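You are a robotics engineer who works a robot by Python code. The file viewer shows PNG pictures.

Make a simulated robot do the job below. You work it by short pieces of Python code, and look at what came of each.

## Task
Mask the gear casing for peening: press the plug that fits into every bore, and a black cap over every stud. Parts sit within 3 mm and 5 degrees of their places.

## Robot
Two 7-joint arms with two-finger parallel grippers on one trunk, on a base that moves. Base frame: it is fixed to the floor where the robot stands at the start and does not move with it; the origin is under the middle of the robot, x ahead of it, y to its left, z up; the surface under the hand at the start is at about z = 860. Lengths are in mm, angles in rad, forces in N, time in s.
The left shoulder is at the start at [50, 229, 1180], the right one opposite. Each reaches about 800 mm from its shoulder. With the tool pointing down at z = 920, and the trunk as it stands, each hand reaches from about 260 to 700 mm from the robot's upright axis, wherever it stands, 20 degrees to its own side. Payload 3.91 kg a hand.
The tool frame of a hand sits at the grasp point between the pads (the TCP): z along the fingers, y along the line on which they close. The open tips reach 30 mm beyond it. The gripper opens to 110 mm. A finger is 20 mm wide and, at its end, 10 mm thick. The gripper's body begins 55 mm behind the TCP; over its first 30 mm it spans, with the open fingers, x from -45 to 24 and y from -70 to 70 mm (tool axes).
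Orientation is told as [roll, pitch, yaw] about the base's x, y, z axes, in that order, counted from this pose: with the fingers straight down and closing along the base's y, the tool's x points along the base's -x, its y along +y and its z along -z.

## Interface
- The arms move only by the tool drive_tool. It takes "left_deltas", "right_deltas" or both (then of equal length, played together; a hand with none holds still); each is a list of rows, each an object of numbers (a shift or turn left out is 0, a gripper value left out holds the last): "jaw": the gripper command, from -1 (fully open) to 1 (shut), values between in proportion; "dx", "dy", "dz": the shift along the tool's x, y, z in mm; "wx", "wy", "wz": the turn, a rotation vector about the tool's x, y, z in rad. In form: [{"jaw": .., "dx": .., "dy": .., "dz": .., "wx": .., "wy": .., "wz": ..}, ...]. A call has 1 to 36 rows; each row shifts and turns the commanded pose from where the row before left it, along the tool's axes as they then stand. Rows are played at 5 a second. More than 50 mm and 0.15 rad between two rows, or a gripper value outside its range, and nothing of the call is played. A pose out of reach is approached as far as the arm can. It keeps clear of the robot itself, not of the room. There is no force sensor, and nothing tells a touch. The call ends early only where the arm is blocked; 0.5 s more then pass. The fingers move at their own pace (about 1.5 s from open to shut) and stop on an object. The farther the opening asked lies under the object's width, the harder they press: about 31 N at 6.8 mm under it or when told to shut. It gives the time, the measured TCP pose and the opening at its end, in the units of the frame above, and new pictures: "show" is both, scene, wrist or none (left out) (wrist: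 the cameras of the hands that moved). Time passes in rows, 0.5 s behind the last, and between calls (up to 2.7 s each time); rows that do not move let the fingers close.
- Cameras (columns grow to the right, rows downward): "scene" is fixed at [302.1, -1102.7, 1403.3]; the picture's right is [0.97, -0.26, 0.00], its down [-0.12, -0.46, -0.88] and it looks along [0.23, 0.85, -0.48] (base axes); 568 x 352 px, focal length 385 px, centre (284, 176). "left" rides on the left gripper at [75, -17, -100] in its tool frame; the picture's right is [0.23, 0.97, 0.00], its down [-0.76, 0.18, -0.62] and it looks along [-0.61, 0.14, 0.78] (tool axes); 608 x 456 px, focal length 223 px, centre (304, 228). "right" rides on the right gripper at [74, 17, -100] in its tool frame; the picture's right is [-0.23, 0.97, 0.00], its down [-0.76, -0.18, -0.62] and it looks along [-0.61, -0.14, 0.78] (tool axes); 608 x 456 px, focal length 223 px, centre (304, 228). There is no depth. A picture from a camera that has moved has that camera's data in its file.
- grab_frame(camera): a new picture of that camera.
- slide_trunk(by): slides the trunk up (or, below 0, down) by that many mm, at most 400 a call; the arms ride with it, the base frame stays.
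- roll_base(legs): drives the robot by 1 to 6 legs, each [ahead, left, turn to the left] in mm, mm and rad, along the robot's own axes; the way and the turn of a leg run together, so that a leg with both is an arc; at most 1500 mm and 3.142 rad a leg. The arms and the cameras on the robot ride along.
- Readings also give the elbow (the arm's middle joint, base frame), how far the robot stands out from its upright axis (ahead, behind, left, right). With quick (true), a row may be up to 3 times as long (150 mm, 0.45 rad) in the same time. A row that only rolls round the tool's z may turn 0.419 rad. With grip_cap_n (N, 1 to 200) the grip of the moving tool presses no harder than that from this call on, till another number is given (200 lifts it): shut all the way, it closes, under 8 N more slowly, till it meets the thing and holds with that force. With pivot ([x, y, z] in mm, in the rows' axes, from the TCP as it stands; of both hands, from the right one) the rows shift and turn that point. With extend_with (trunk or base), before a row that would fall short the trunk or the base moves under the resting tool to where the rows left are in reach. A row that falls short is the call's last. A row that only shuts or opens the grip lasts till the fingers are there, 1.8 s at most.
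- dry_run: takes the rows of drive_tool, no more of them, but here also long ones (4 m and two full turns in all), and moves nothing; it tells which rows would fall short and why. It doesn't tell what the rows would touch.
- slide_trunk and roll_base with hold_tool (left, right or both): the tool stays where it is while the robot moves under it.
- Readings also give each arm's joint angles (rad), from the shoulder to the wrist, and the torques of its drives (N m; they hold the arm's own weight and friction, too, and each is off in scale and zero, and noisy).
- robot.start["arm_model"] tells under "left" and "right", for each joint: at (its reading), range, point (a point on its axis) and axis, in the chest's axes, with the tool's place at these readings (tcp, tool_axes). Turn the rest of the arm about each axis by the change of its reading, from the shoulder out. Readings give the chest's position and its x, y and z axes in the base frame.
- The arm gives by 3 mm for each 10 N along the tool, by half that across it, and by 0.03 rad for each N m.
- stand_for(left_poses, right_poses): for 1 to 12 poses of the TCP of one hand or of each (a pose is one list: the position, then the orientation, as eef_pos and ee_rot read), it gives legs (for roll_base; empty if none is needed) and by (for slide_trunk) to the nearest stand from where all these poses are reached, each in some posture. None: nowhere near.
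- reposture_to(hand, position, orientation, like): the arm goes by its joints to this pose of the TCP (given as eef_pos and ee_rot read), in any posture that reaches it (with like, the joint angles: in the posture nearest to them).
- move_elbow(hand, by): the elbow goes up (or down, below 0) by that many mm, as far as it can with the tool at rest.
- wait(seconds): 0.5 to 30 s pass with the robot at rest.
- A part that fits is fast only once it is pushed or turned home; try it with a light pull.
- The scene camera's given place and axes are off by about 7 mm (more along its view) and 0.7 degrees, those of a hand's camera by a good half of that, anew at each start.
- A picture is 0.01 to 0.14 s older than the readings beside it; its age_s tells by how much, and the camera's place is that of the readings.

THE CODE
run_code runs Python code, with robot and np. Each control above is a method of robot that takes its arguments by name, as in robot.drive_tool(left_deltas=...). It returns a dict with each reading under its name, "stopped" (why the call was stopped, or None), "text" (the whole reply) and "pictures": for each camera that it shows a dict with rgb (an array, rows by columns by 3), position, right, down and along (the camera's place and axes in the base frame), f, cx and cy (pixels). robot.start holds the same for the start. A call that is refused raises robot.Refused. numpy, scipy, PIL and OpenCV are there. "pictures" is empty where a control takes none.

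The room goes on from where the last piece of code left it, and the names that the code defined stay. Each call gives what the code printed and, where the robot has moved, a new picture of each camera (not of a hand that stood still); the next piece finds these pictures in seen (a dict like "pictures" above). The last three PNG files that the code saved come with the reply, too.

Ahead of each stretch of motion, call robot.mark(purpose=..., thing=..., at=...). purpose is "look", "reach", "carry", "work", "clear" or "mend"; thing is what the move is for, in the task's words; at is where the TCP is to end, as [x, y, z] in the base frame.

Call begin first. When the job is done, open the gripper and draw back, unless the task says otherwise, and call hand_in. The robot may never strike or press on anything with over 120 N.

Request:
begin()

```text
The code runs in /workdir/runs/start0.
time_s: 0.0
left_eef_pos: [415.4, -26.3, 1189.7]
left_ee_rot: [0.0, -0.001, -0.001]
left_finger_gap: 109.9
left_joint angles: [1.892, 0.126, -1.332, 1.421, -1.283, 1.883, -1.763]
left_joint torques: [9.02, 1.5, 4.27, -0.42, 0.05, -0.03, 0.06]
left_elbow: [343.8, 247.9, 1283.8]
right_eef_pos: [306.6, -341.3, 1141.9]
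right_ee_rot: [0.0, 0.001, -0.001]
right_finger_gap: 110.2
right_joint angles: [-0.019, 1.881, 0.428, 2.18, -1.08, 1.707, -2.426]
right_joint torques: [4.4, 8.4, 4.31, -1.91, -0.09, 0.03, 0.03]
right_elbow: [74.0, -523.6, 1281.4]
trunk travel left (down, up): [-400.0, 103.0]
robot x, y, heading: [-2.1, 1.2, 0.003]
stands out: [461.0, 295.0, 312.0, 593.0]
chest position: [0.5, 0.0, 1180.3]
chest axes: [[1.0, 0.0, 0.0], [0.0, 1.0, 0.0], [0.0, 0.0, 1.0]]
at 0 s; pictures: scene, right, left
```

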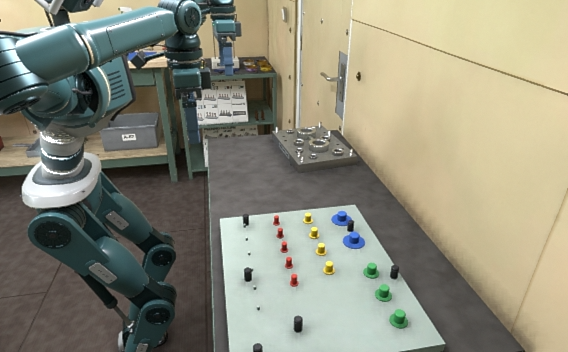

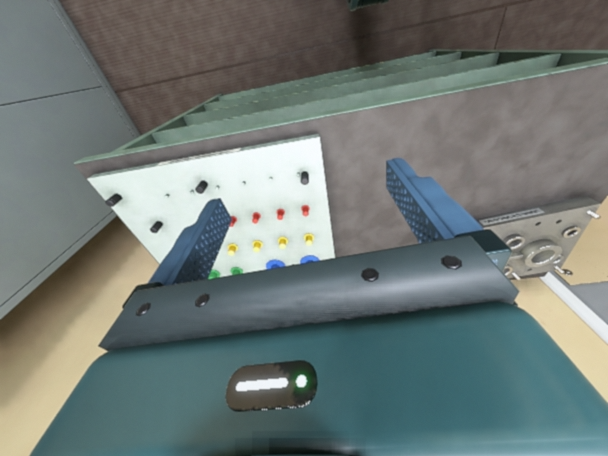

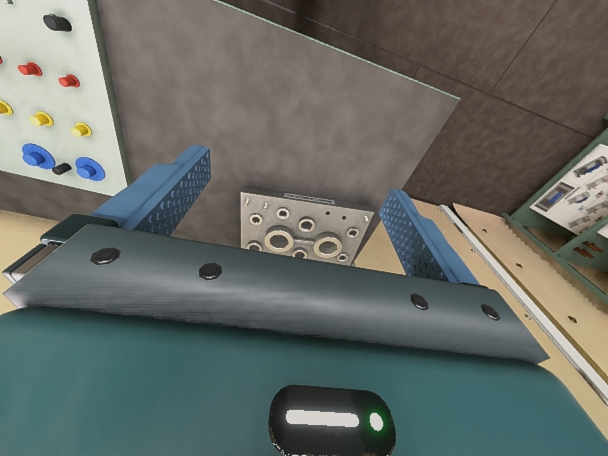

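```python
import numpy as np, cv2, os
from PIL import Image
print(robot.start.keys())
for k,v in robot.start.items():
    if k not in('pictures','text'): print(k,v)
P=robot.start['pictures']
for c,p in P.items():
    print(c,{k:(v if k!='rgb' else v.shape) for k,v in p.items()})
def save(p,name,box=None,s=3):
    im=Image.fromarray(p['rgb'] if isinstance(p,dict) else p)
    if box: im=im.crop(box)
    im=im.resize((int(im.width*s),int(im.height*s)),Image.BICUBIC); im.save(name)
save(P['scene'],'a.png',(200,110,460,352),4.5)
save(P['left'],'b.png',(220,170,400,280),7)
save(P['right'],'c.png',(70,120,360,300),4.5)
print(os.getcwd())
```

```text
dict_keys(['stopped', 'text', 'time_s', 'left_eef_pos', 'left_ee_rot', 'left_finger_gap', 'left_joint angles', 'left_joint torques', 'left_elbow', 'right_eef_pos', 'right_ee_rot', 'right_finger_gap', 'right_joint angles', 'right_joint torques', 'right_elbow', 'trunk travel left (down, up)', 'robot x, y, heading', 'stands out', 'chest position', 'chest axes', 'pictures', 'arm_model'])
stopped None
time_s 0.0
left_eef_pos [415.4, -26.3, 1189.7]
left_ee_rot [0.0, -0.001, -0.001]
left_finger_gap 109.9
left_joint angles [1.892, 0.126, -1.332, 1.421, -1.283, 1.883, -1.763]
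left_joint torques [9.02, 1.5, 4.27, -0.42, 0.05, -0.03, 0.06]
left_elbow [343.8, 247.9, 1283.8]
right_eef_pos [306.6, -341.3, 1141.9]
right_ee_rot [0.0, 0.001, -0.001]
right_finger_gap 110.2
right_joint angles [-0.019, 1.881, 0.428, 2.18, -1.08, 1.707, -2.426]
right_joint torques [4.4, 8.4, 4.31, -1.91, -0.09, 0.03, 0.03]
right_elbow [74.0, -523.6, 1281.4]
trunk travel left (down, up) [-400.0, 103.0]
robot x, y, heading [-2.1, 1.2, 0.003]
stands out [461.0, 295.0, 312.0, 593.0]
chest position [0.5, 0.0, 1180.3]
chest axes [[1.0, 0.0, 0.0], [0.0, 1.0, 0.0], [0.0, 0.0, 1.0]]
arm_model {'left': {'at': [1.89264, 0.12601, -1.33238, 1.41983, -1.28229, 1.88269, -1.76331], 'range': [[-1.15192, 2.96706], [-0.40143, 2.56563], [-2.56563, 2.56563], [0.03491, 2.51327], [-2.86234, 2.86234], [-2.00713, 2.00713], [-3.00197, 3.00197]], 'point': [[50.0, 164.6, 0.0], [50.0, 229.0, 0.0], [137.5, 240.7, 29.2], [342.6, 248.7, 102.5], [378.5, 164.4, 137.4], [415.7, -26.2, 200.0], [415.7, -26.2, 145.0]], 'axis': [[0.0, -1.0, 0.0], [-0.3163, 0.0, 0.9487], [-0.9411, -0.1257, -0.3138], [0.3355, -0.2344, -0.9124], [-0.1822, 0.9341, -0.3069], [0.9815, 0.1914, 0.0], [0.0, 0.0001, 1.0]], 'slides': [False, False, False, False, False, False, False], 'tcp': [415.7, -26.2, 10.0], 'tool_axes': [[-1.0, -0.0001, 0.0], [-0.0001, 1.0, -0.0001], [0.0, -0.0001, -1.0]]}, 'right': {'at': [-0.01972, 1.88059, 0.42848, 2.18079, -1.08106, 1.70606, -2.42618], 'range': [[-1.15192, 2.96706], [-0.40143, 2.56563], [-2.56563, 2.56563], [0.03491, 2.51327], [-2.86234, 2.86234], [-2.00713, 2.00713], [-3.00197, 3.00197]], 'point': [[50.0, -164.6, 0.0], [50.0, -229.0, 0.0], [50.6, -317.6, 28.4], [70.2, -521.7, 102.1], [152.7, -473.5, 124.3], [305.3, -341.0, 151.8], [305.3, -341.0, 96.8]], 'axis': [[0.0, -1.0, 0.0], [-0.9998, 0.0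, 0.0198], [0.006, -0.9524, 0.3048], [-0.3983, 0.2773, 0.8743], [0.7484, 0.6494, 0.1349], [-0.6554, 0.7553, 0.0], [0.0001, 0.0, -1.0]], 'slides': [False, False, False, False, False, False, False], 'tcp': [305.3, -341.0, -38.2], 'tool_axes': [[-1.0, 0.0007, -0.0001], [0.0007, 1.0, 0.0], [0.0001, 0.0, -1.0]]}}
scene {'position': array([  302.1, -1102.7,  1403.3]), 'right': array([ 0.9662, -0.2576,  0.    ]), 'down': array([-0.1232, -0.4621, -0.8782]), 'along': array([ 0.2263,  0.8486, -0.4782]), 'f': 385.1, 'cx': 284.0, 'cy': 176.0, 'age_s': 0.124, 'rgb': (352, 568, 3)}
right {'position': array([ 231.7, -325.4, 1242.5]), 'right': array([2.271e-01, 9.739e-01, 9.000e-04]), 'down': array([ 0.7613, -0.1781,  0.6234]), 'along': array([ 0.6072, -0.1408, -0.7819]), 'f': 223.0, 'cx': 304.0, 'cy': 228.0, 'age_s': 0.046, 'rgb': (456, 608, 3)}
left {'position': array([ 342.4,  -44.9, 1289.6]), 'right': array([-2.278e-01,  9.737e-01, -7.000e-04]), 'down': array([0.7606, 0.1785, 0.6243]), 'along': array([ 0.608 ,  0.1417, -0.7812]), 'f': 223.0, 'cx': 304.0, 'cy': 228.0, 'age_s': 0.019, 'rgb': (456, 608, 3)}
/workdir/runs/start0
at 0 s; pictures: a.png, b.png, c.png
```

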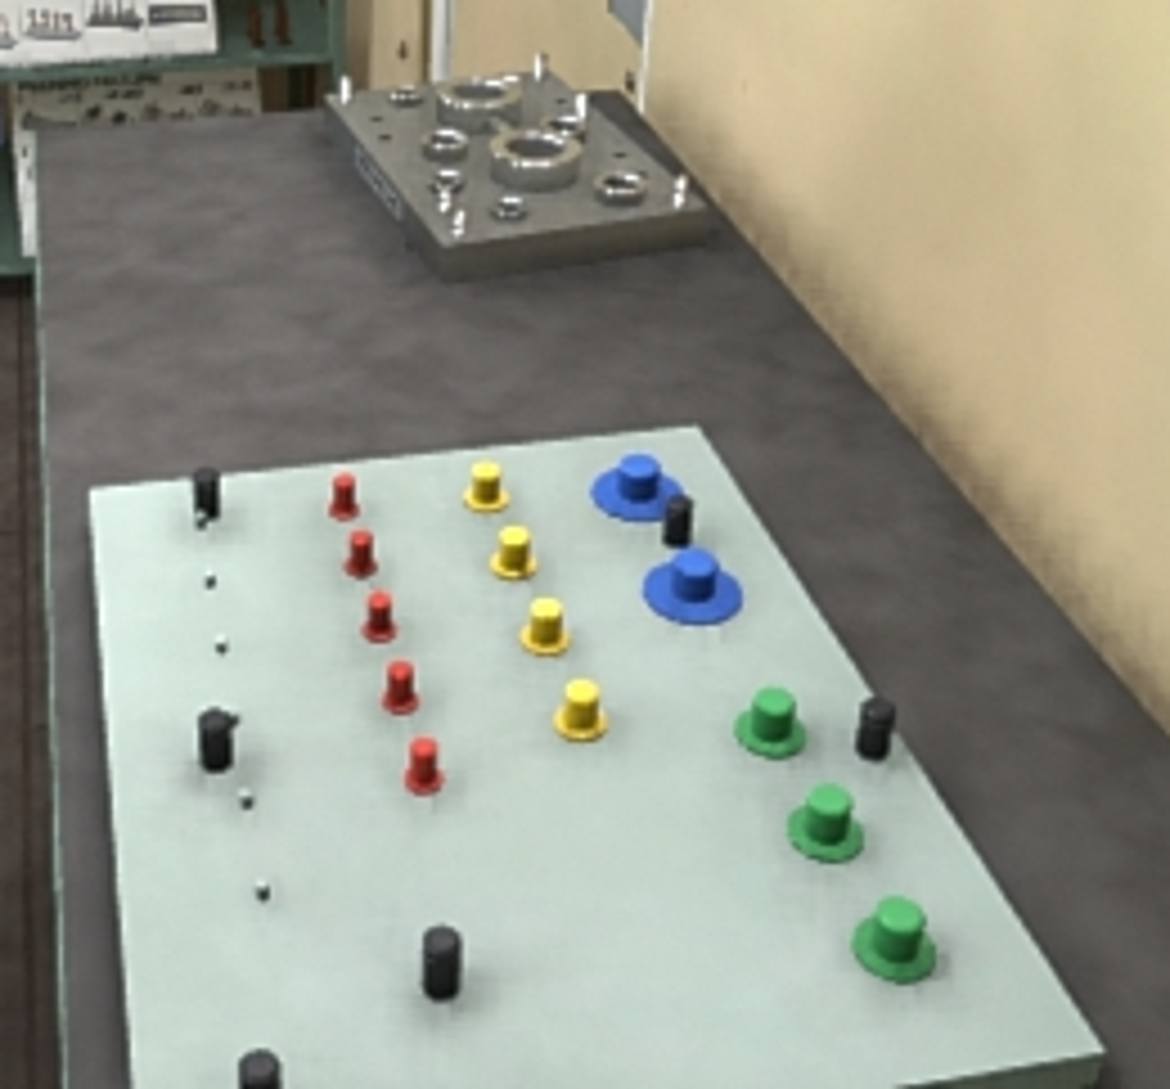

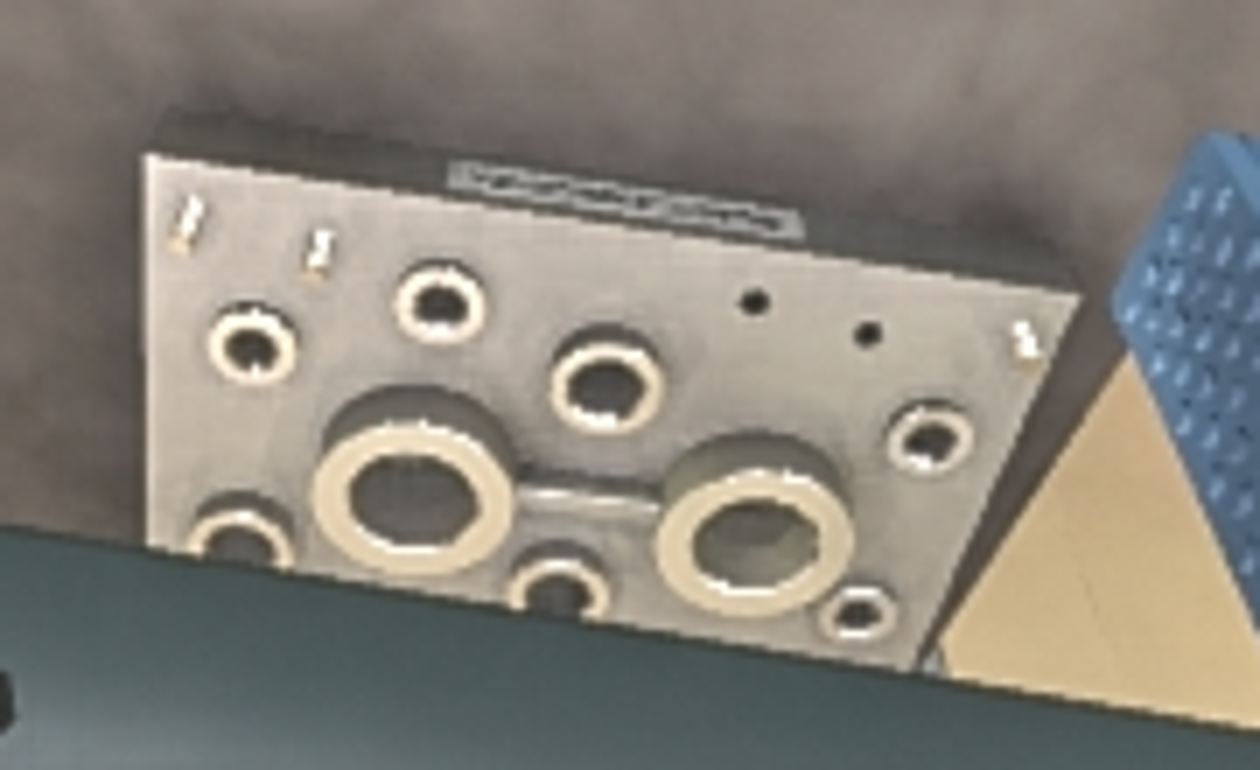

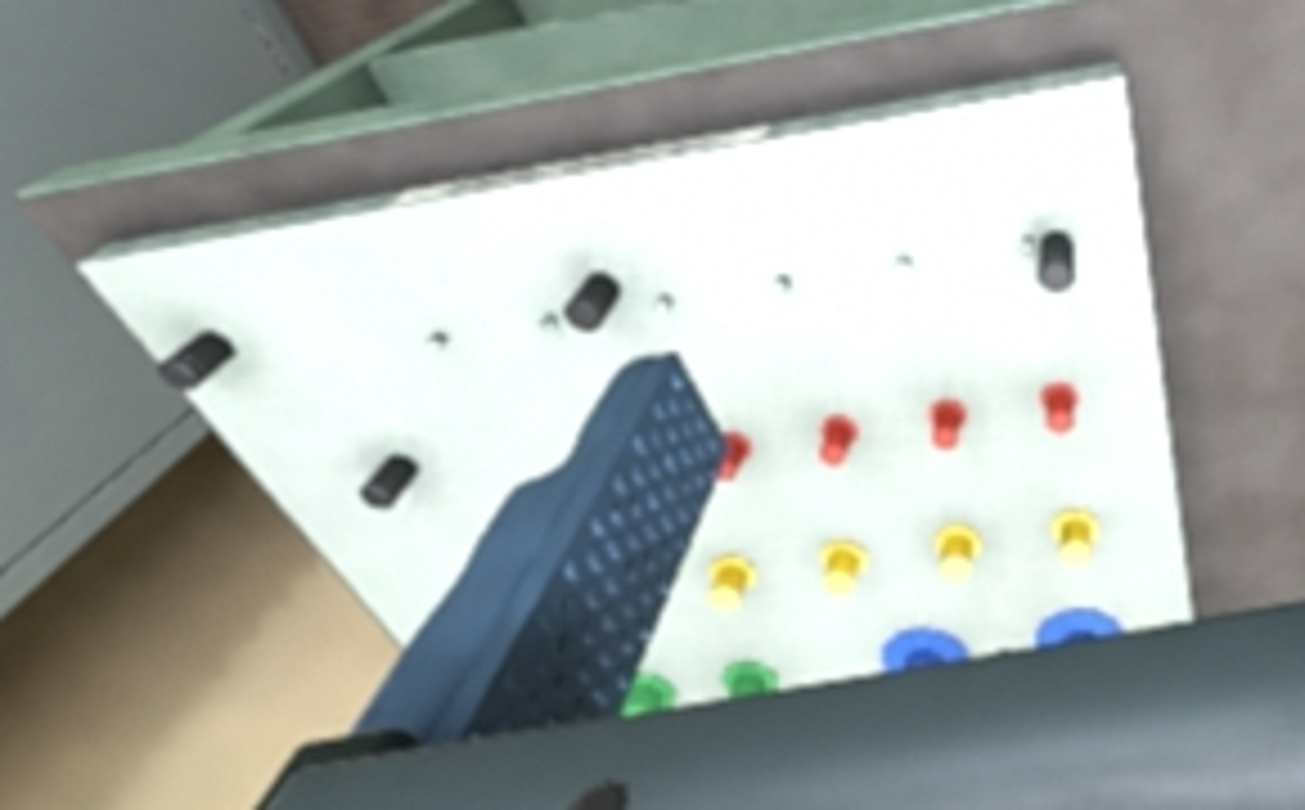

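```python
def ray(p,u,v):
    d=np.array(p['along'])+np.array(p['right'])*(u-p['cx'])/p['f']+np.array(p['down'])*(v-p['cy'])/p['f']
    return np.array(p['position'],float),d/np.linalg.norm(d)
def onz(p,u,v,z):
    o,d=ray(p,u,v); return o+d*(z-o[2])/d[2]
def proj(p,X):
    d=np.array(X,float)-p['position']
    z=d@p['along']
    return np.stack([p['cx']+p['f']*(d@p['right'])/z,p['cy']+p['f']*(d@p['down'])/z],-1)
def tri(obs):
    A=np.zeros((3,3));b=np.zeros(3)
    for p,u,v in obs:
        o,d=ray(p,u,v);M=np.eye(3)-np.outer(d,d);A+=M;b+=M@o
    X=np.linalg.solve(A,b)
    return X.round(1),[ (proj(p,X)-[u,v]).round(1) for p,u,v in obs]
S,L,R=P['scene'],P['left'],P['right']
sa=lambda x,y:(S,200+x/4.5,110+y/4.5)
lb=lambda x,y:(L,220+x/7,170+y/7)
rc=lambda x,y:(R,70+x/4.5,120+y/4.5)
print('tray corner',tri([sa(90,490),rc(1125,75)]))
print('cap top',tri([sa(207,473),rc(1057,275),(L,50,22)]))
print('cap top',tri([sa(215,717),rc(585,313)]))
print('cap top',tri([sa(442,935),rc(378,492)]))
print('cap top',tri([sa(260,1060),rc(177,373)]))
print('red top',tri([sa(344,479),rc(1060,422),(L,63,80)]))
print('yel top',tri([sa(486,469),rc(1077,548),(L,76,131)]))
print('casing corner',tri([sa(447,247),lb(145,155)]))
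print('casing corner',tri([sa(326,99),lb(1082,297)]))
print('big1',tri([sa(535,152),lb(413,498)]))
print('big2',tri([sa(479,96),lb(756,542)]))
print('stud top',tri([sa(459,210),lb(183,243)]))
print('table corner',tri([sa(35,130),(L,460,98)]))
for n,(x,y) in dict(tc1=(90,490),tc2=(698,427),tc3=(1104,1051),g1=(770,735),g2=(826,835),g3=(895,952),b1=(638,493),b2=(693,593),cap=(678,538),cap2=(874,750)).items():
    print(n,onz(*sa(x,y),880).round())
save(P['left'],'b.png',(0,0,150,220),5)
save(P['right'],'c.png',(460,180,608,300),8)
save(P['scene'],'a.png',(265,115,365,175),12)
```

```text
tray corner (array([ 347.4, -324.2,  868.3]), [array([-1.2,  0.6]), array([0.6, 1.9])])
cap top (array([ 398.8, -366.7,  900.3]), [array([-3.7, -0.2]), array([-2.4,  0.1]), array([5.8, 9.9])])
cap top (array([ 377.7, -545.2,  896.1]), [array([-0.8,  0.5]), array([0.5, 1. ])])
cap top (array([ 437.6, -680.2,  896.2]), [array([-0.8,  0.5]), array([0.4, 0.7])])
cap top (array([ 363. , -716.6,  899. ]), [array([-0.6,  0.3]), array([0.4, 0.5])])
red top (array([ 467.5, -382.4,  894.4]), [array([-3.6, -0. ]), array([-2.7, -0.2]), array([4.9, 7.8])])
yel top (array([ 542.1, -391.9,  893.1]), [array([-3.2,  0.2]), array([-2.8,  0.6]), array([4.3, 5. ])])
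casing corner (array([ 606.2, -121.6,  878.4]), [array([-1.6,  1.1]), array([-0.4,  2.8])])
casing corner (array([595.9, 180.6, 867.2]), [array([-1.2,  0.8]), array([-0.5,  2.3])])
big1 (array([705.7, -21.9, 895.1]), [array([-0.6,  0.6]), array([-0.2,  1.1])])
big2 (array([702.3,  99.5, 891.3]), [array([-0.6,  0.6]), array([-0.1,  1.2])])
stud top (array([ 620.5, -105.3,  897.1]), [array([-1.2,  0.9]), array([-0.3,  2.1])])
table corner (array([356.4, 231.1, 848. ]), [array([-3.3,  0.1]), array([-5. ,  7.4])])
tc1 [ 349. -340.  880.]
tc2 [ 682. -366.  880.]
tc3 [ 653. -774.  880.]
g1 [ 611. -599.  880.]
g2 [ 607. -658.  880.]
g3 [ 604. -717.  880.]
b1 [ 626. -416.  880.]
b2 [ 619. -501.  880.]
cap [ 630. -458.  880.]
cap2 [ 650. -619.  880.]
at 0 s; pictures: b.png, c.png, a.png
```

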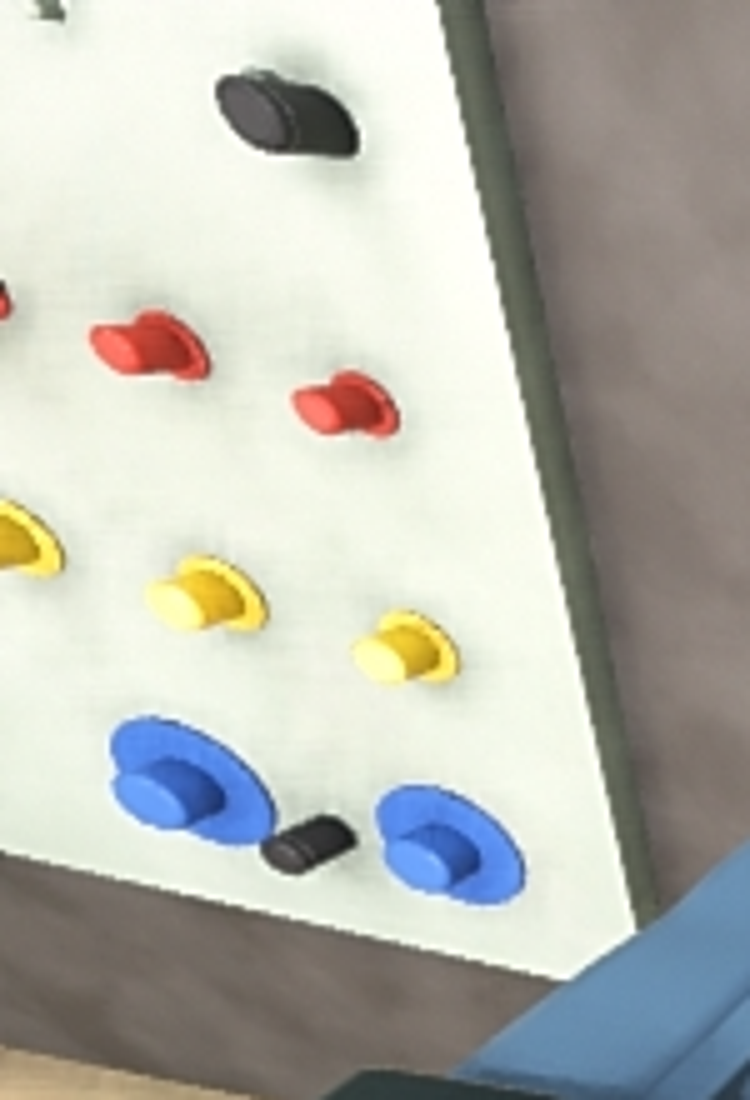

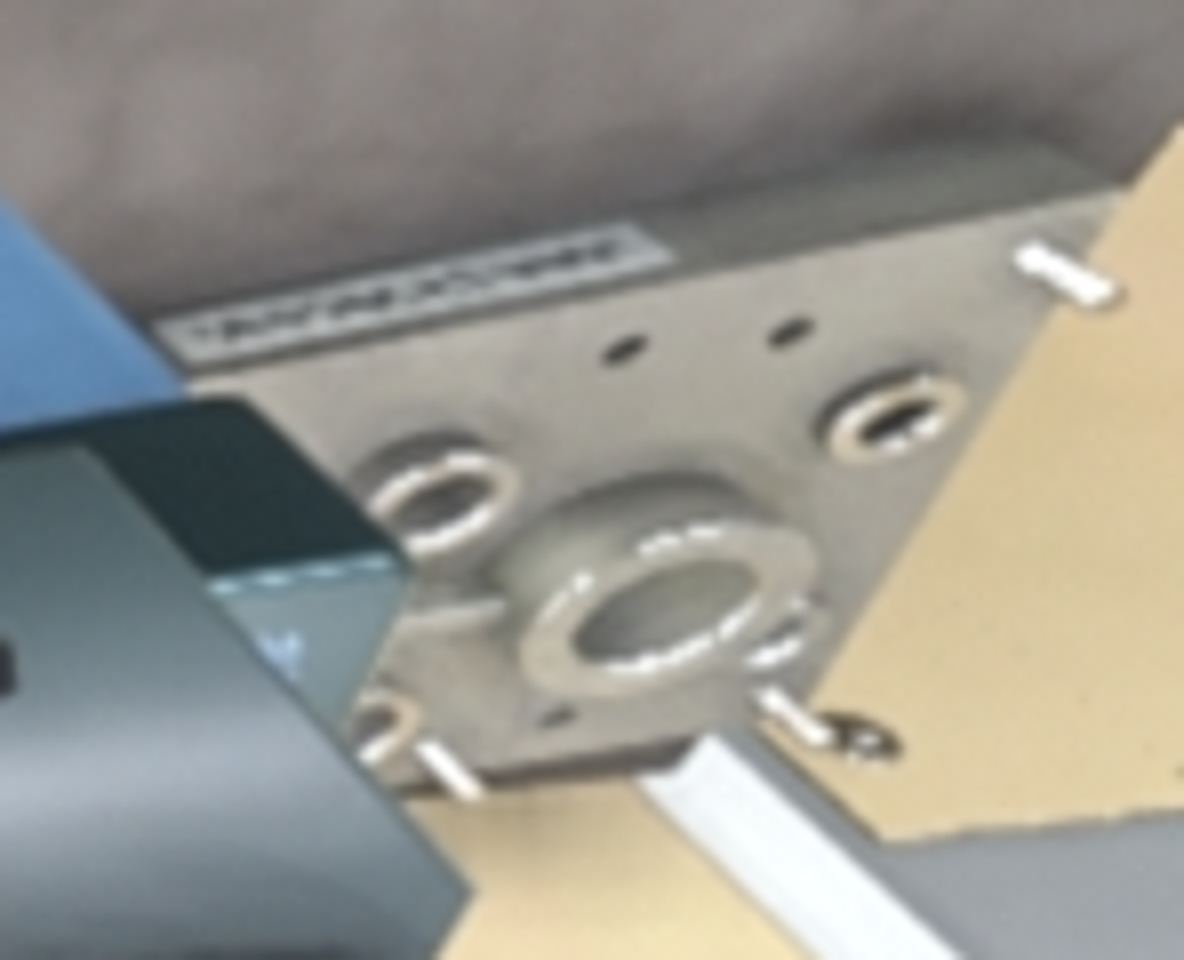

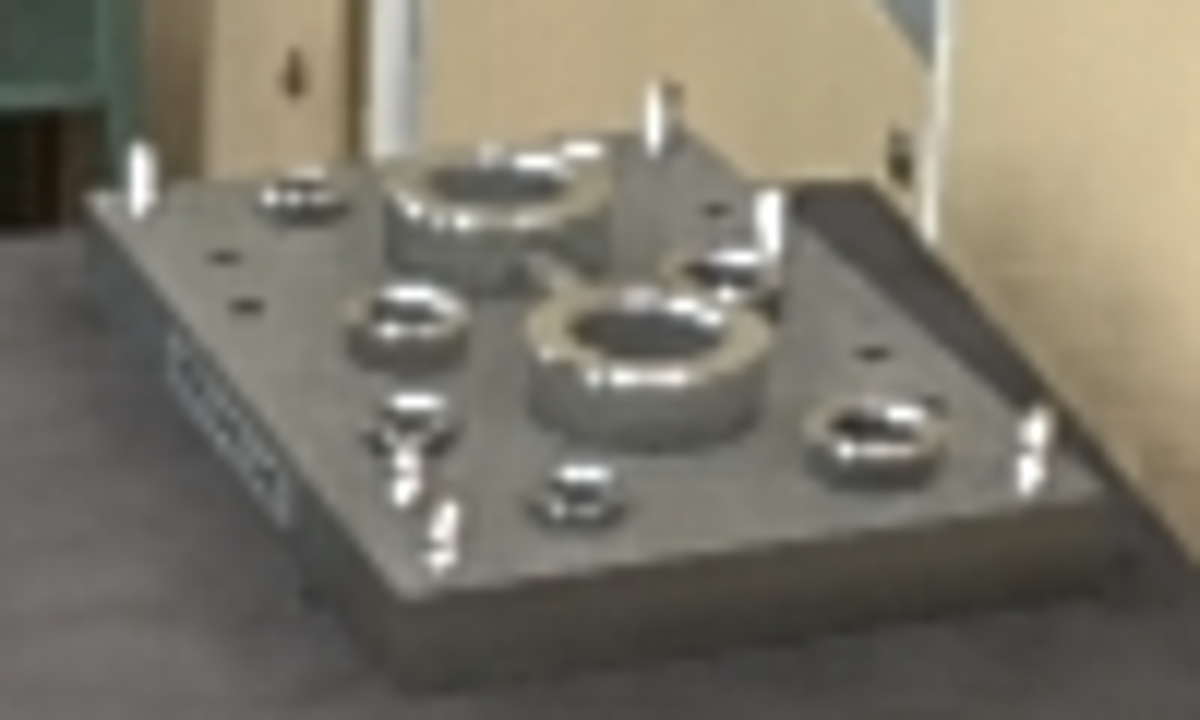

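```python
save(P['scene'],'a.png',None,2.5)
save(P['left'],'b.png',None,2)
save(P['right'],'c.png',None,2)
print(onz(S,213,350,860),onz(S,206,139,860),onz(L,460,98,860),onz(L,215,0,860),onz(R,76,162,860),onz(R,600,65,860))
for uv in [(135,345),(160,335),(120,345)]: print(onz(S,*uv,0))
D=[0,0,0]
cas=[[620,-105,930]+D,[615,165,930]+D,[810,-100,930]+D,[810,170,930]+D]
tray=[[363,-717,915]+D,[604,-717,915]+D,[399,-367,915]+D,[626,-416,915]+D]
for nm,kw in dict(rc=dict(right_poses=cas),rt=dict(right_poses=tray),rall=dict(right_poses=cas+tray),lc=dict(left_poses=cas),lall=dict(left_poses=cas+tray)).items():
    try:
        r=robot.stand_for(**kw); print(nm,r['text'] if isinstance(r,dict) else r)
    except Exception as e: print(nm,e)
print([m for m in dir(robot) if not m.startswith('_')])
```

```text
[ 297.44213104 -675.94315868  860.        ] [360.64563322 201.21624573 860.        ] [344.36608963 224.64076464 860.        ] [ 318.56582816 -174.88287986  860.        ] [ 290.89075226 -753.96686398  860.        ] [340.65357013  71.24344705 860.        ]
[-25.49134992 108.6640077    0.        ]
[ 75.65077751 133.63584277   0.        ]
[-86.64535956 124.96836796   0.        ]
rc legs: [[600.0, 600.0, 0.0]]
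by: -200.0
rt legs: [[0.0, -375.0, 0.0], [0.0, 0.0, 0.524]]
by: 0.0
rall legs: None
by: None
lc legs: None
by: None
lall legs: None
by: None
['Refused', 'start']
at 0 s; pictures: scene, a.png, b.png, c.png
```

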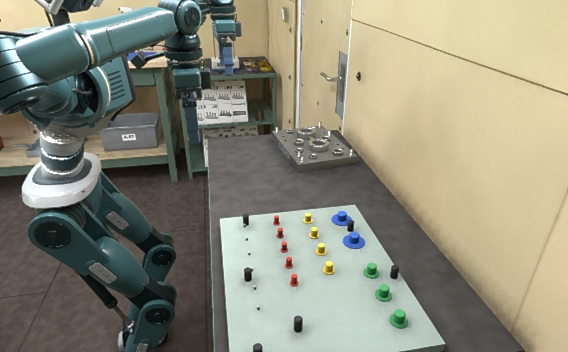

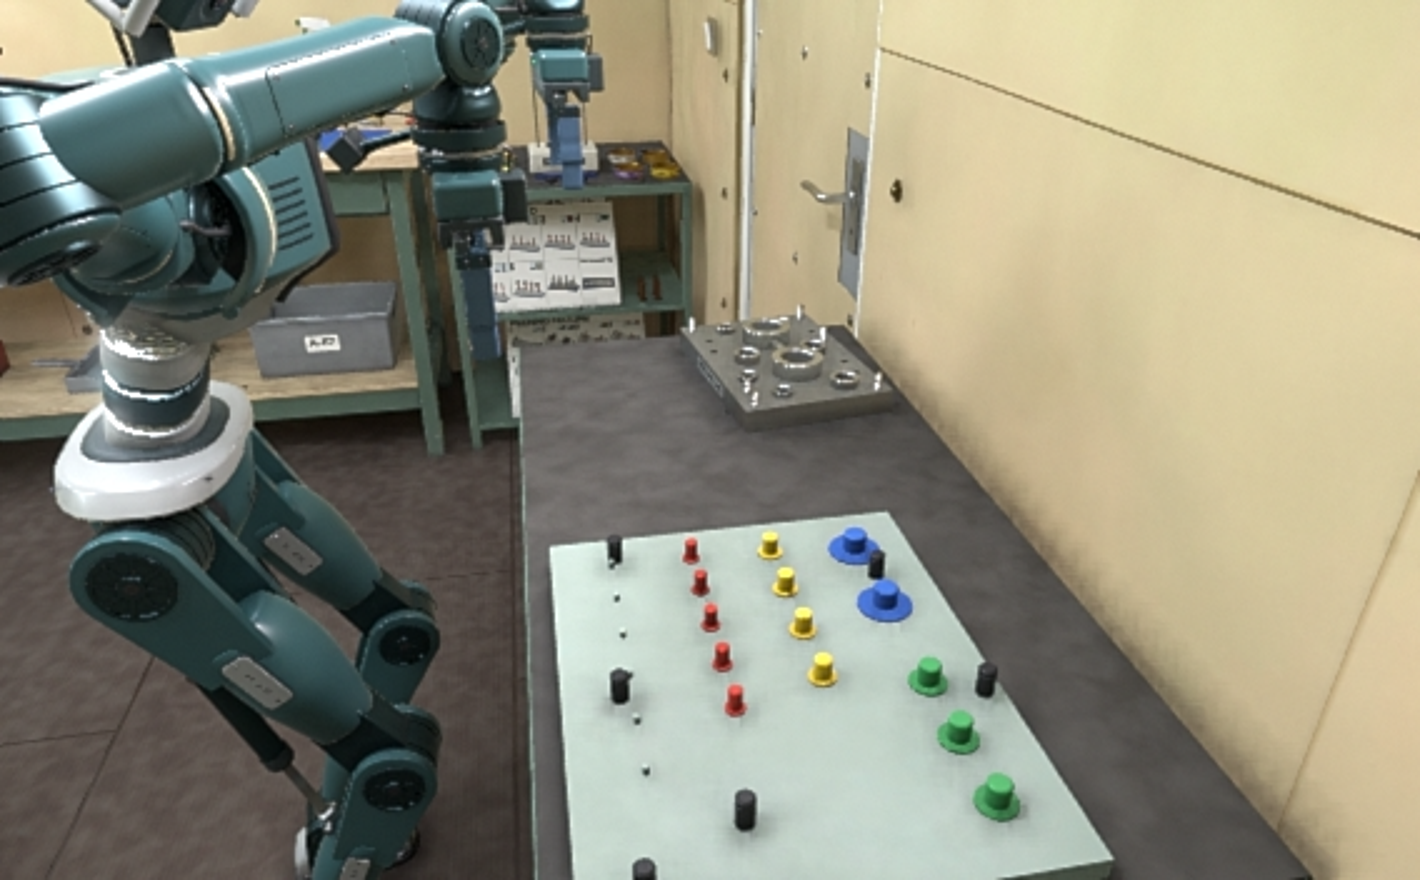

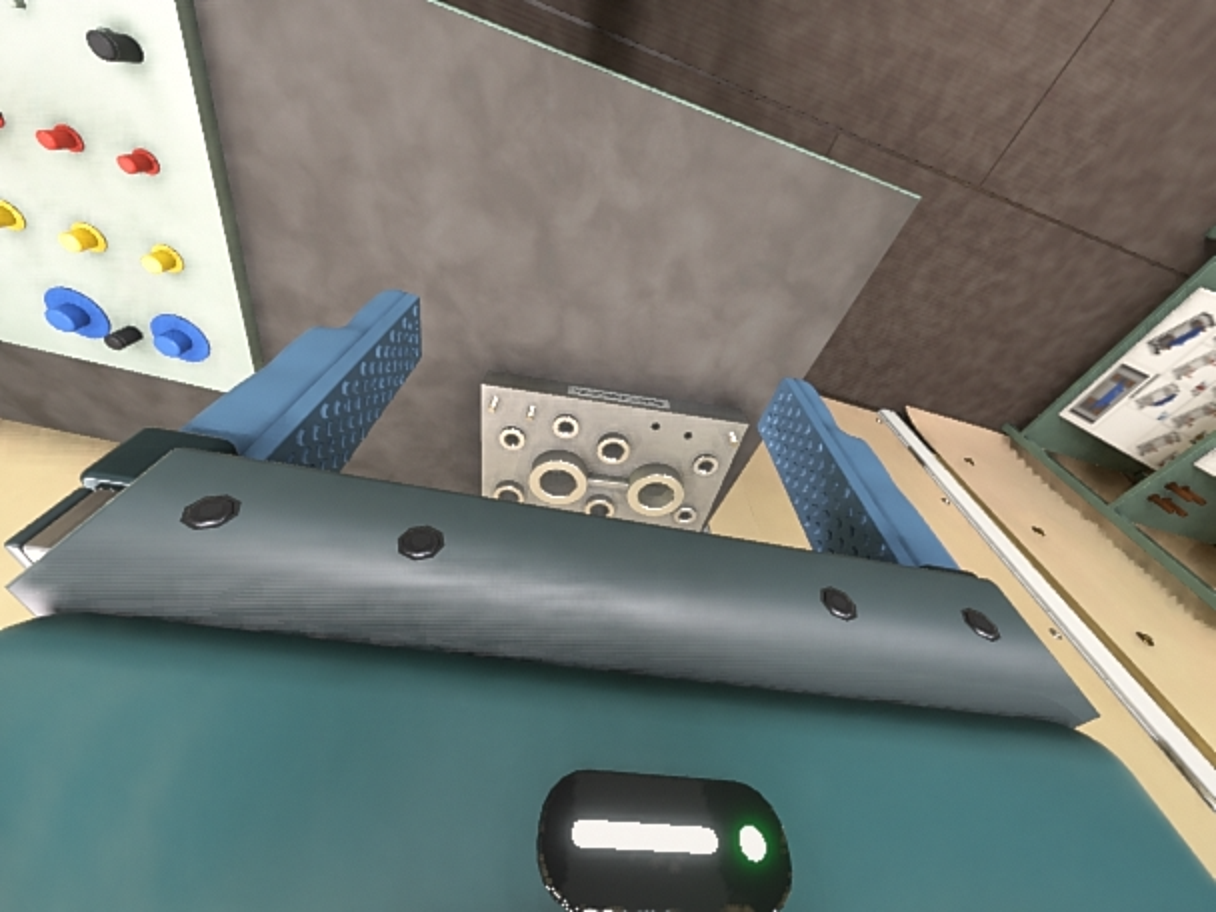

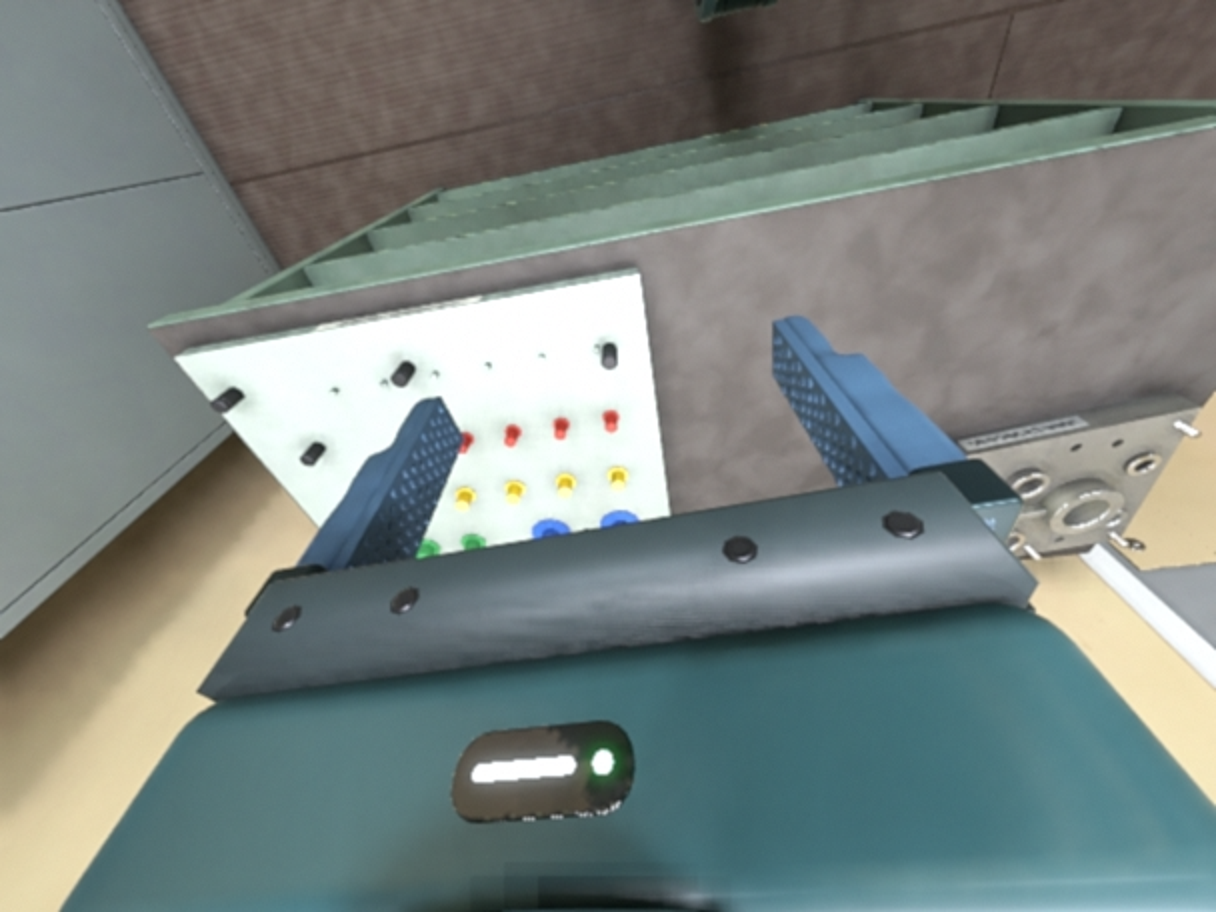

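```python
def ony(p,u,v,y):
    o,d=ray(p,u,v); return o+d*(y-o[1])/d[1]
for w in (80,100,120,140,160,180):
    print(w,'Rknee',ony(S,158,316,-w).round(),'front',ony(S,175,312,-w).round(),'Lknee',ony(S,161,257,w-60).round(),'front',ony(S,175.5,254,w-30).round(),'hip',ony(S,53,232,-w).round(), 'pelvis',ony(S,22,190,-w+60).round(),ony(S,100,165,w-60).round())
s2=lambda x,y:(S,265+x/12,115+y/12)
r2=lambda x,y:(R,460+x/8,180+y/8)
print('far left stud',tri([s2(655,152),r2(765,695)]))
print('far mid stud',tri([s2(768,255),r2(425,748)]))
print('near left stud',tri([s2(140,213),r2(1025,255),lb(1020,328)]))
for n,q in dict(frs=(1028,490),fc=(1100,495),flc=(680,132),nc=(405,595),nl=(88,197)).items(): print(n,onz(*s2(*q),885).round())
print('bench back',onz(S,338,130,855),onz(S,522,351,860), onz(*s2(870,183),860))
print('grey',onz(R,135,135,0),onz(R,60,0,0),onz(R,100,88,0),onz(R,0,318,0),onz(R,0,105,0))
from scipy.spatial.transform import Rotation as Rot
AM=robot.start['arm_model']
def fk(hand,q):
    m=AM[hand];Rr=np.eye(3);t=np.zeros(3);pts=[]
    for i in range(7):
        a=np.array(m['axis'][i]);a=a/np.linalg.norm(a);p=np.array(m['point'][i])
        pts.append(Rr@p+t)
        Ri=Rot.from_rotvec(a*(q[i]-m['at'][i])).as_matrix()
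        t=t+Rr@(p-Ri@p);Rr=Rr@Ri
    return Rr@np.array(m['tcp'])+t,Rr@np.array(m['tool_axes']).T,pts
q=np.array(AM['left']['at'])
for e in (0.035,0.2,0.4,0.6,0.8,1.0):
    q[3]=e;_,_,pts=fk('left',q);print(e,np.linalg.norm(pts[5]-pts[1]))
```

```text
80 Rknee [122. -80. 337.] front [180. -80. 340.] Lknee [156.  20. 511.] front [203.  50. 489.] hip [-104.  -80.  741.] pelvis [-166.  -20.  855.] [ 38.  20. 887.]
100 Rknee [ 126. -100.  358.] front [ 182. -100.  361.] Lknee [154.  40. 495.] front [202.  70. 474.] hip [ -96. -100.  754.] pelvis [-157.  -40.  865.] [ 33.  40. 878.]
120 Rknee [ 129. -120.  379.] front [ 185. -120.  382.] Lknee [151.  60. 479.] front [200.  90. 458.] hip [ -88. -120.  767.] pelvis [-149.  -60.  875.] [ 28.  60. 868.]
140 Rknee [ 133. -140.  400.] front [ 187. -140.  402.] Lknee [149.  80. 463.] front [198. 110. 442.] hip [ -80. -140.  780.] pelvis [-140.  -80.  885.] [ 24.  80. 859.]
160 Rknee [ 136. -160.  420.] front [ 189. -160.  423.] Lknee [146. 100. 447.] front [197. 130. 426.] hip [ -72. -160.  793.] pelvis [-132. -100.  895.] [ 19. 100. 850.]
180 Rknee [ 140. -180.  441.] front [ 192. -180.  444.] Lknee [143. 120. 431.] front [195. 150. 410.] hip [ -64. -180.  806.] pelvis [-123. -120.  906.] [ 14. 120. 841.]
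far left stud (array([788.5, 193. , 864.9]), [array([ 0.2, -0.4]), array([-0.5, -0.6])])
far mid stud (array([789.1,  95.3, 868. ]), [array([ 0.1, -0.2]), array([-0.2, -0.3])])
near left stud (array([607.7, 165.8, 872.1]), [array([-1.3, -0. ]), array([-4.1,  0.2]), array([0.8, 2. ])])
frs [ 782. -110.  885.]
fc [ 799. -117.  885.]
flc [781. 155. 885.]
nc [ 608. -126.  885.]
nl [593. 150. 885.]
bench back [855.10086548 171.73742807 855.        ] [ 777.38118062 -805.80247339  860.        ] [847.28321036 158.24014423 860.        ]
grey [  371.85240955 -1284.29135325     0.        ] [ -135.43083069 -1221.51382347     0.        ] [  148.6297996  -1298.90560473     0.        ] [ 1645.6186738  -3926.05276007     0.        ] [   96.86418705 -1836.07260973     0.        ]
0.035 610.658212378061
0.2 610.9914699980732
0.4 605.8267077863968
0.6 594.610396039618
0.8 577.4547014646499
1.0 554.5312016076497
at 0 s; pictures: none, as the robot has not moved
```

```python
def sf(**kw):
    try:
        r=robot.stand_for(**kw); return r['text'].replace('\n',' ')
    except Exception as e: return str(e)
for hand in('left','right'):
  for y in (-300,0):
    for x in (680,720,760,800,840,880):
        print(hand,x,y,sf(**{hand+'_poses':[[x,y,930,0,0,0]]}))
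```

```text
left 680 -300 legs: [[0.0, -225.0, 0.0], [0.0, 0.0, -1.047]] by: 0.0
left 720 -300 legs: [[0.0, -300.0, 0.0], [0.0, 0.0, -1.047]] by: 0.0
left 760 -300 legs: [[0.0, -300.0, 0.0], [0.0, 0.0, -1.047]] by: 0.0
left 800 -300 legs: None by: None
left 840 -300 legs: None by: None
left 880 -300 legs: None by: None
left 680 0 legs: [[0.0, 0.0, -1.047]] by: 0.0
left 720 0 legs: [[0.0, 0.0, -1.047]] by: 0.0
left 760 0 legs: [[0.0, 0.0, -1.047]] by: 0.0
left 800 0 legs: [[0.0, -75.0, 0.0], [0.0, 0.0, -1.047]] by: 0.0
left 840 0 legs: None by: None
left 880 0 legs: None by: None
right 680 -300 legs: [[0.0, -75.0, 0.0], [0.0, 0.0, 1.047]] by: 0.0
right 720 -300 legs: [[0.0, -150.0, 0.0], [0.0, 0.0, 1.047]] by: 0.0
right 760 -300 legs: [[0.0, -150.0, 0.0], [0.0, 0.0, 1.047]] by: 0.0
right 800 -300 legs: [[0.0, -225.0, 0.0], [0.0, 0.0, 1.047]] by: 0.0
right 840 -300 legs: None by: None
right 880 -300 legs: None by: None
right 680 0 legs: [[0.0, 0.0, 1.047]] by: 0.0
right 720 0 legs: [[0.0, 0.0, 1.047]] by: 0.0
right 760 0 legs: [[450.0, 600.0, 0.0]] by: 0.0
right 800 0 legs: [[450.0, 600.0, 0.0]] by: 0.0
right 840 0 legs: [[525.0, 600.0, 0.0]] by: 0.0
right 880 0 legs: [[525.0, 600.0, 0.0]] by: 0.0
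at 0 s; pictures: scene
```

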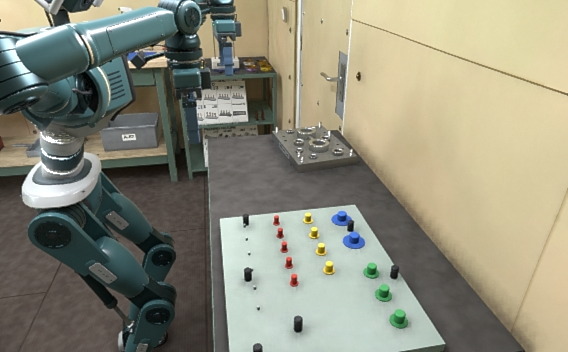

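```python
save(P['scene'],'a.png',(0,140,230,352),5)
save(P['right'],'c.png',(300,0,460,70),7)
for z in (0,60,430,470): print(z,[onz(R,u,v,z).round() for u,v in [(352,10),(388,1),(350,0)]])
print([onz(S,u,v,40).round() for u,v in [(118,340),(168,340),(160,345)]])
for n,(x,y,z) in dict(B1=(413,498,905),B2=(756,542,905),G1=(606,385,897),G2=(243,548,897),G3=(558,595,897),Y1=(253,345,893),Y2=(440,302,893),Y3=(930,440,893),Y4=(858,612,893),R1=(755,301,885),R2=(867,333,885),S1=(195,203,885),S2=(322,236,885),S3=(1020,328,885)).items(): print(n,onz(*lb(x,y),z).round())
for n,(x,y) in dict(R3=(715,210),R4=(875,353),R5=(935,403),R1=(245,305),R2=(222,257),S4=(1028,490),S5=(768,255),S6=(655,152),S1=(443,568),S3=(140,213)).items(): print(n,onz(*s2(x,y),880).round())
print(onz(S,400,319,870),onz(S,384,294,870),onz(S,371,272,870),onz(S,394,277,870),onz(S,350,230,870))
```

```text
0 [array([ 153., -108.,    0.]), array([160.,  32.,   0.]), array([ 123., -113.,    0.])]
60 [array([ 157., -119.,   60.]), array([163.,  15.,  60.]), array([ 128., -124.,   60.])]
430 [array([ 180., -184.,  430.]), array([185., -92., 430.]), array([ 161., -187.,  430.])]
470 [array([ 183., -190.,  470.]), array([ 187., -103.,  470.]), array([ 164., -194.,  470.])]
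[array([-86., 118.,  40.]), array([115.,  64.,  40.]), array([83., 48., 40.])]
B1 [693. -23. 905.]
B2 [686.  94. 905.]
G1 [638.  30. 897.]
G2 [737. -76. 897.]
G3 [734.  36. 897.]
Y1 [651. -81. 893.]
Y2 [621. -27. 893.]
Y3 [639. 141. 893.]
Y4 [722. 144. 893.]
R1 [604.  70. 885.]
R2 [608. 109. 885.]
S1 [ 608. -104.  885.]
S2 [611. -66. 885.]
S3 [595. 155. 885.]
R3 [774. 104. 880.]
R4 [781.  -7. 880.]
R5 [784. -43. 880.]
R1 [620.  71. 880.]
R2 [623. 107. 880.]
S4 [ 786. -100.  880.]
S5 [777.  67. 880.]
S6 [773. 153. 880.]
S1 [ 625. -104.  880.]
S3 [608. 146. 880.]
[ 614.79217975 -705.25447705  870.        ] [ 615.70720939 -645.88700775  870.        ] [ 618.70914266 -586.16400024  870.        ] [ 655.84477354 -610.57272793  870.        ] [ 634.32672316 -446.74010786  870.        ]
at 0 s; pictures: a.png, c.png
```

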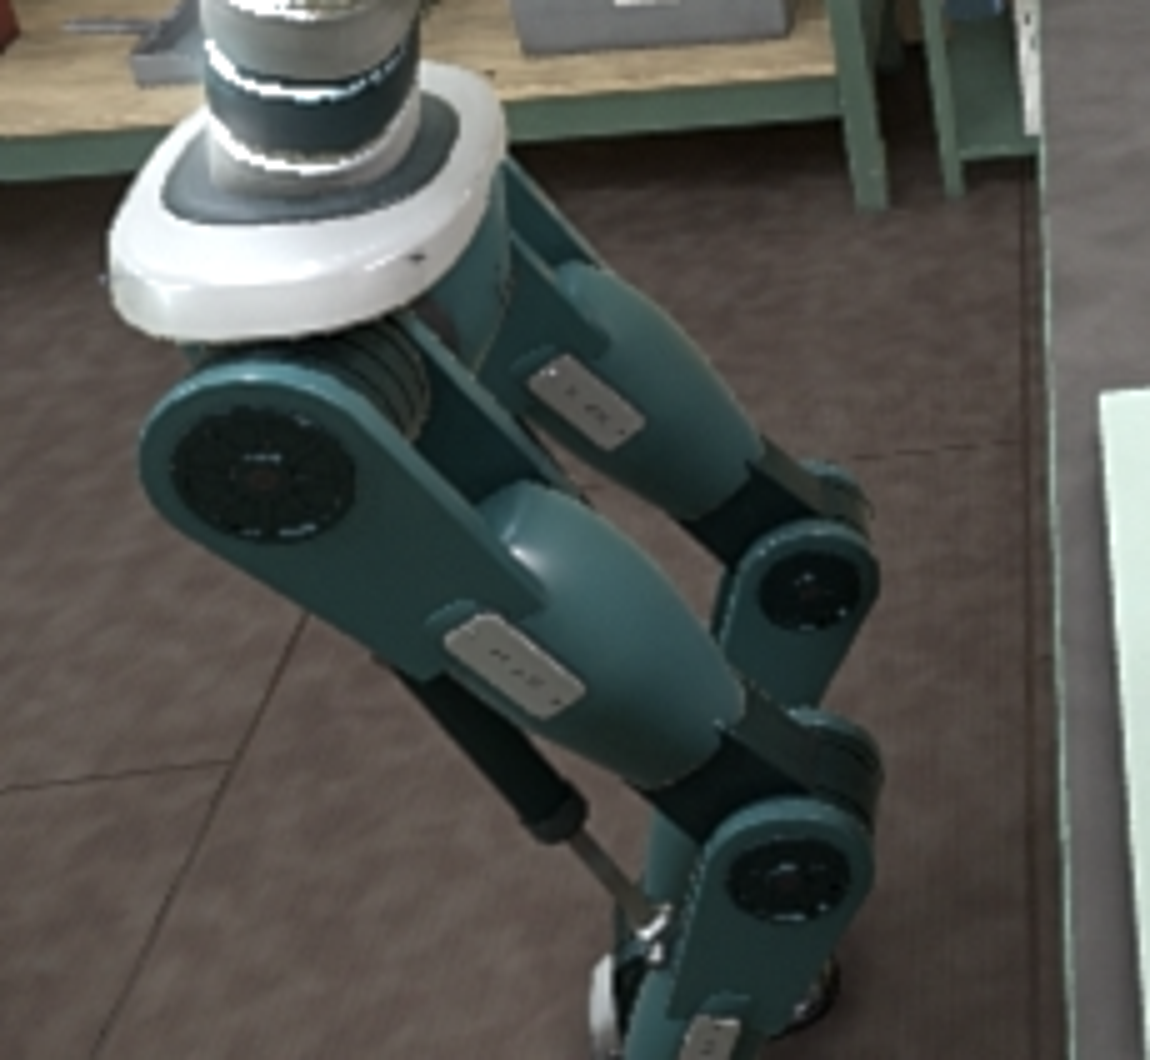

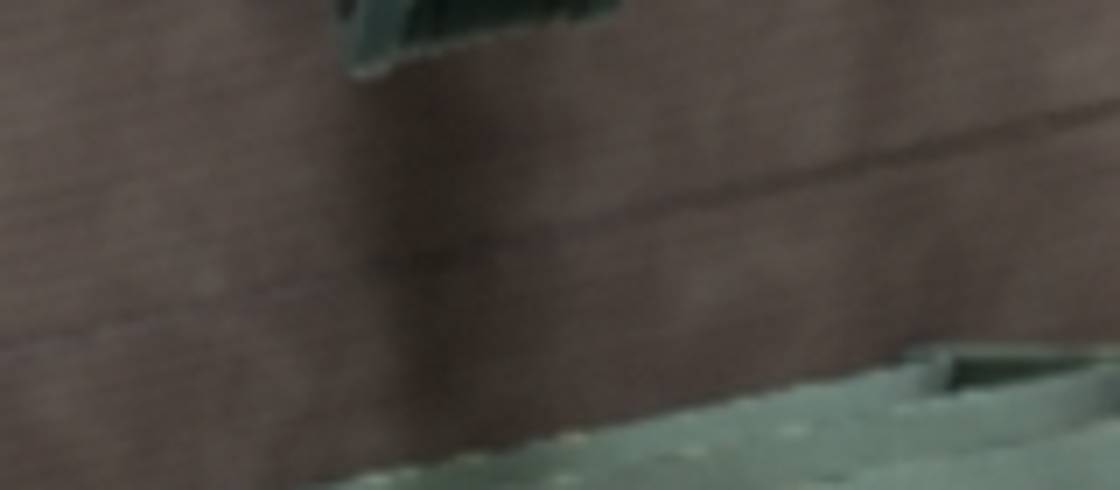

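```python
save(P['scene'],'a.png',(260,0,400,180),7)
save(P['left'],'b.png',(330,180,608,400),4.5)
save(P['right'],'c.png',(480,170,608,340),7)
print(tri([s2(900,160),r2(860,735)]))
```

```text
(array([941.1, 349.3, 786.2]), [array([ 0.1, -0.2]), array([-0.2, -0.2])])
at 0 s; pictures: a.png, b.png, c.png
```

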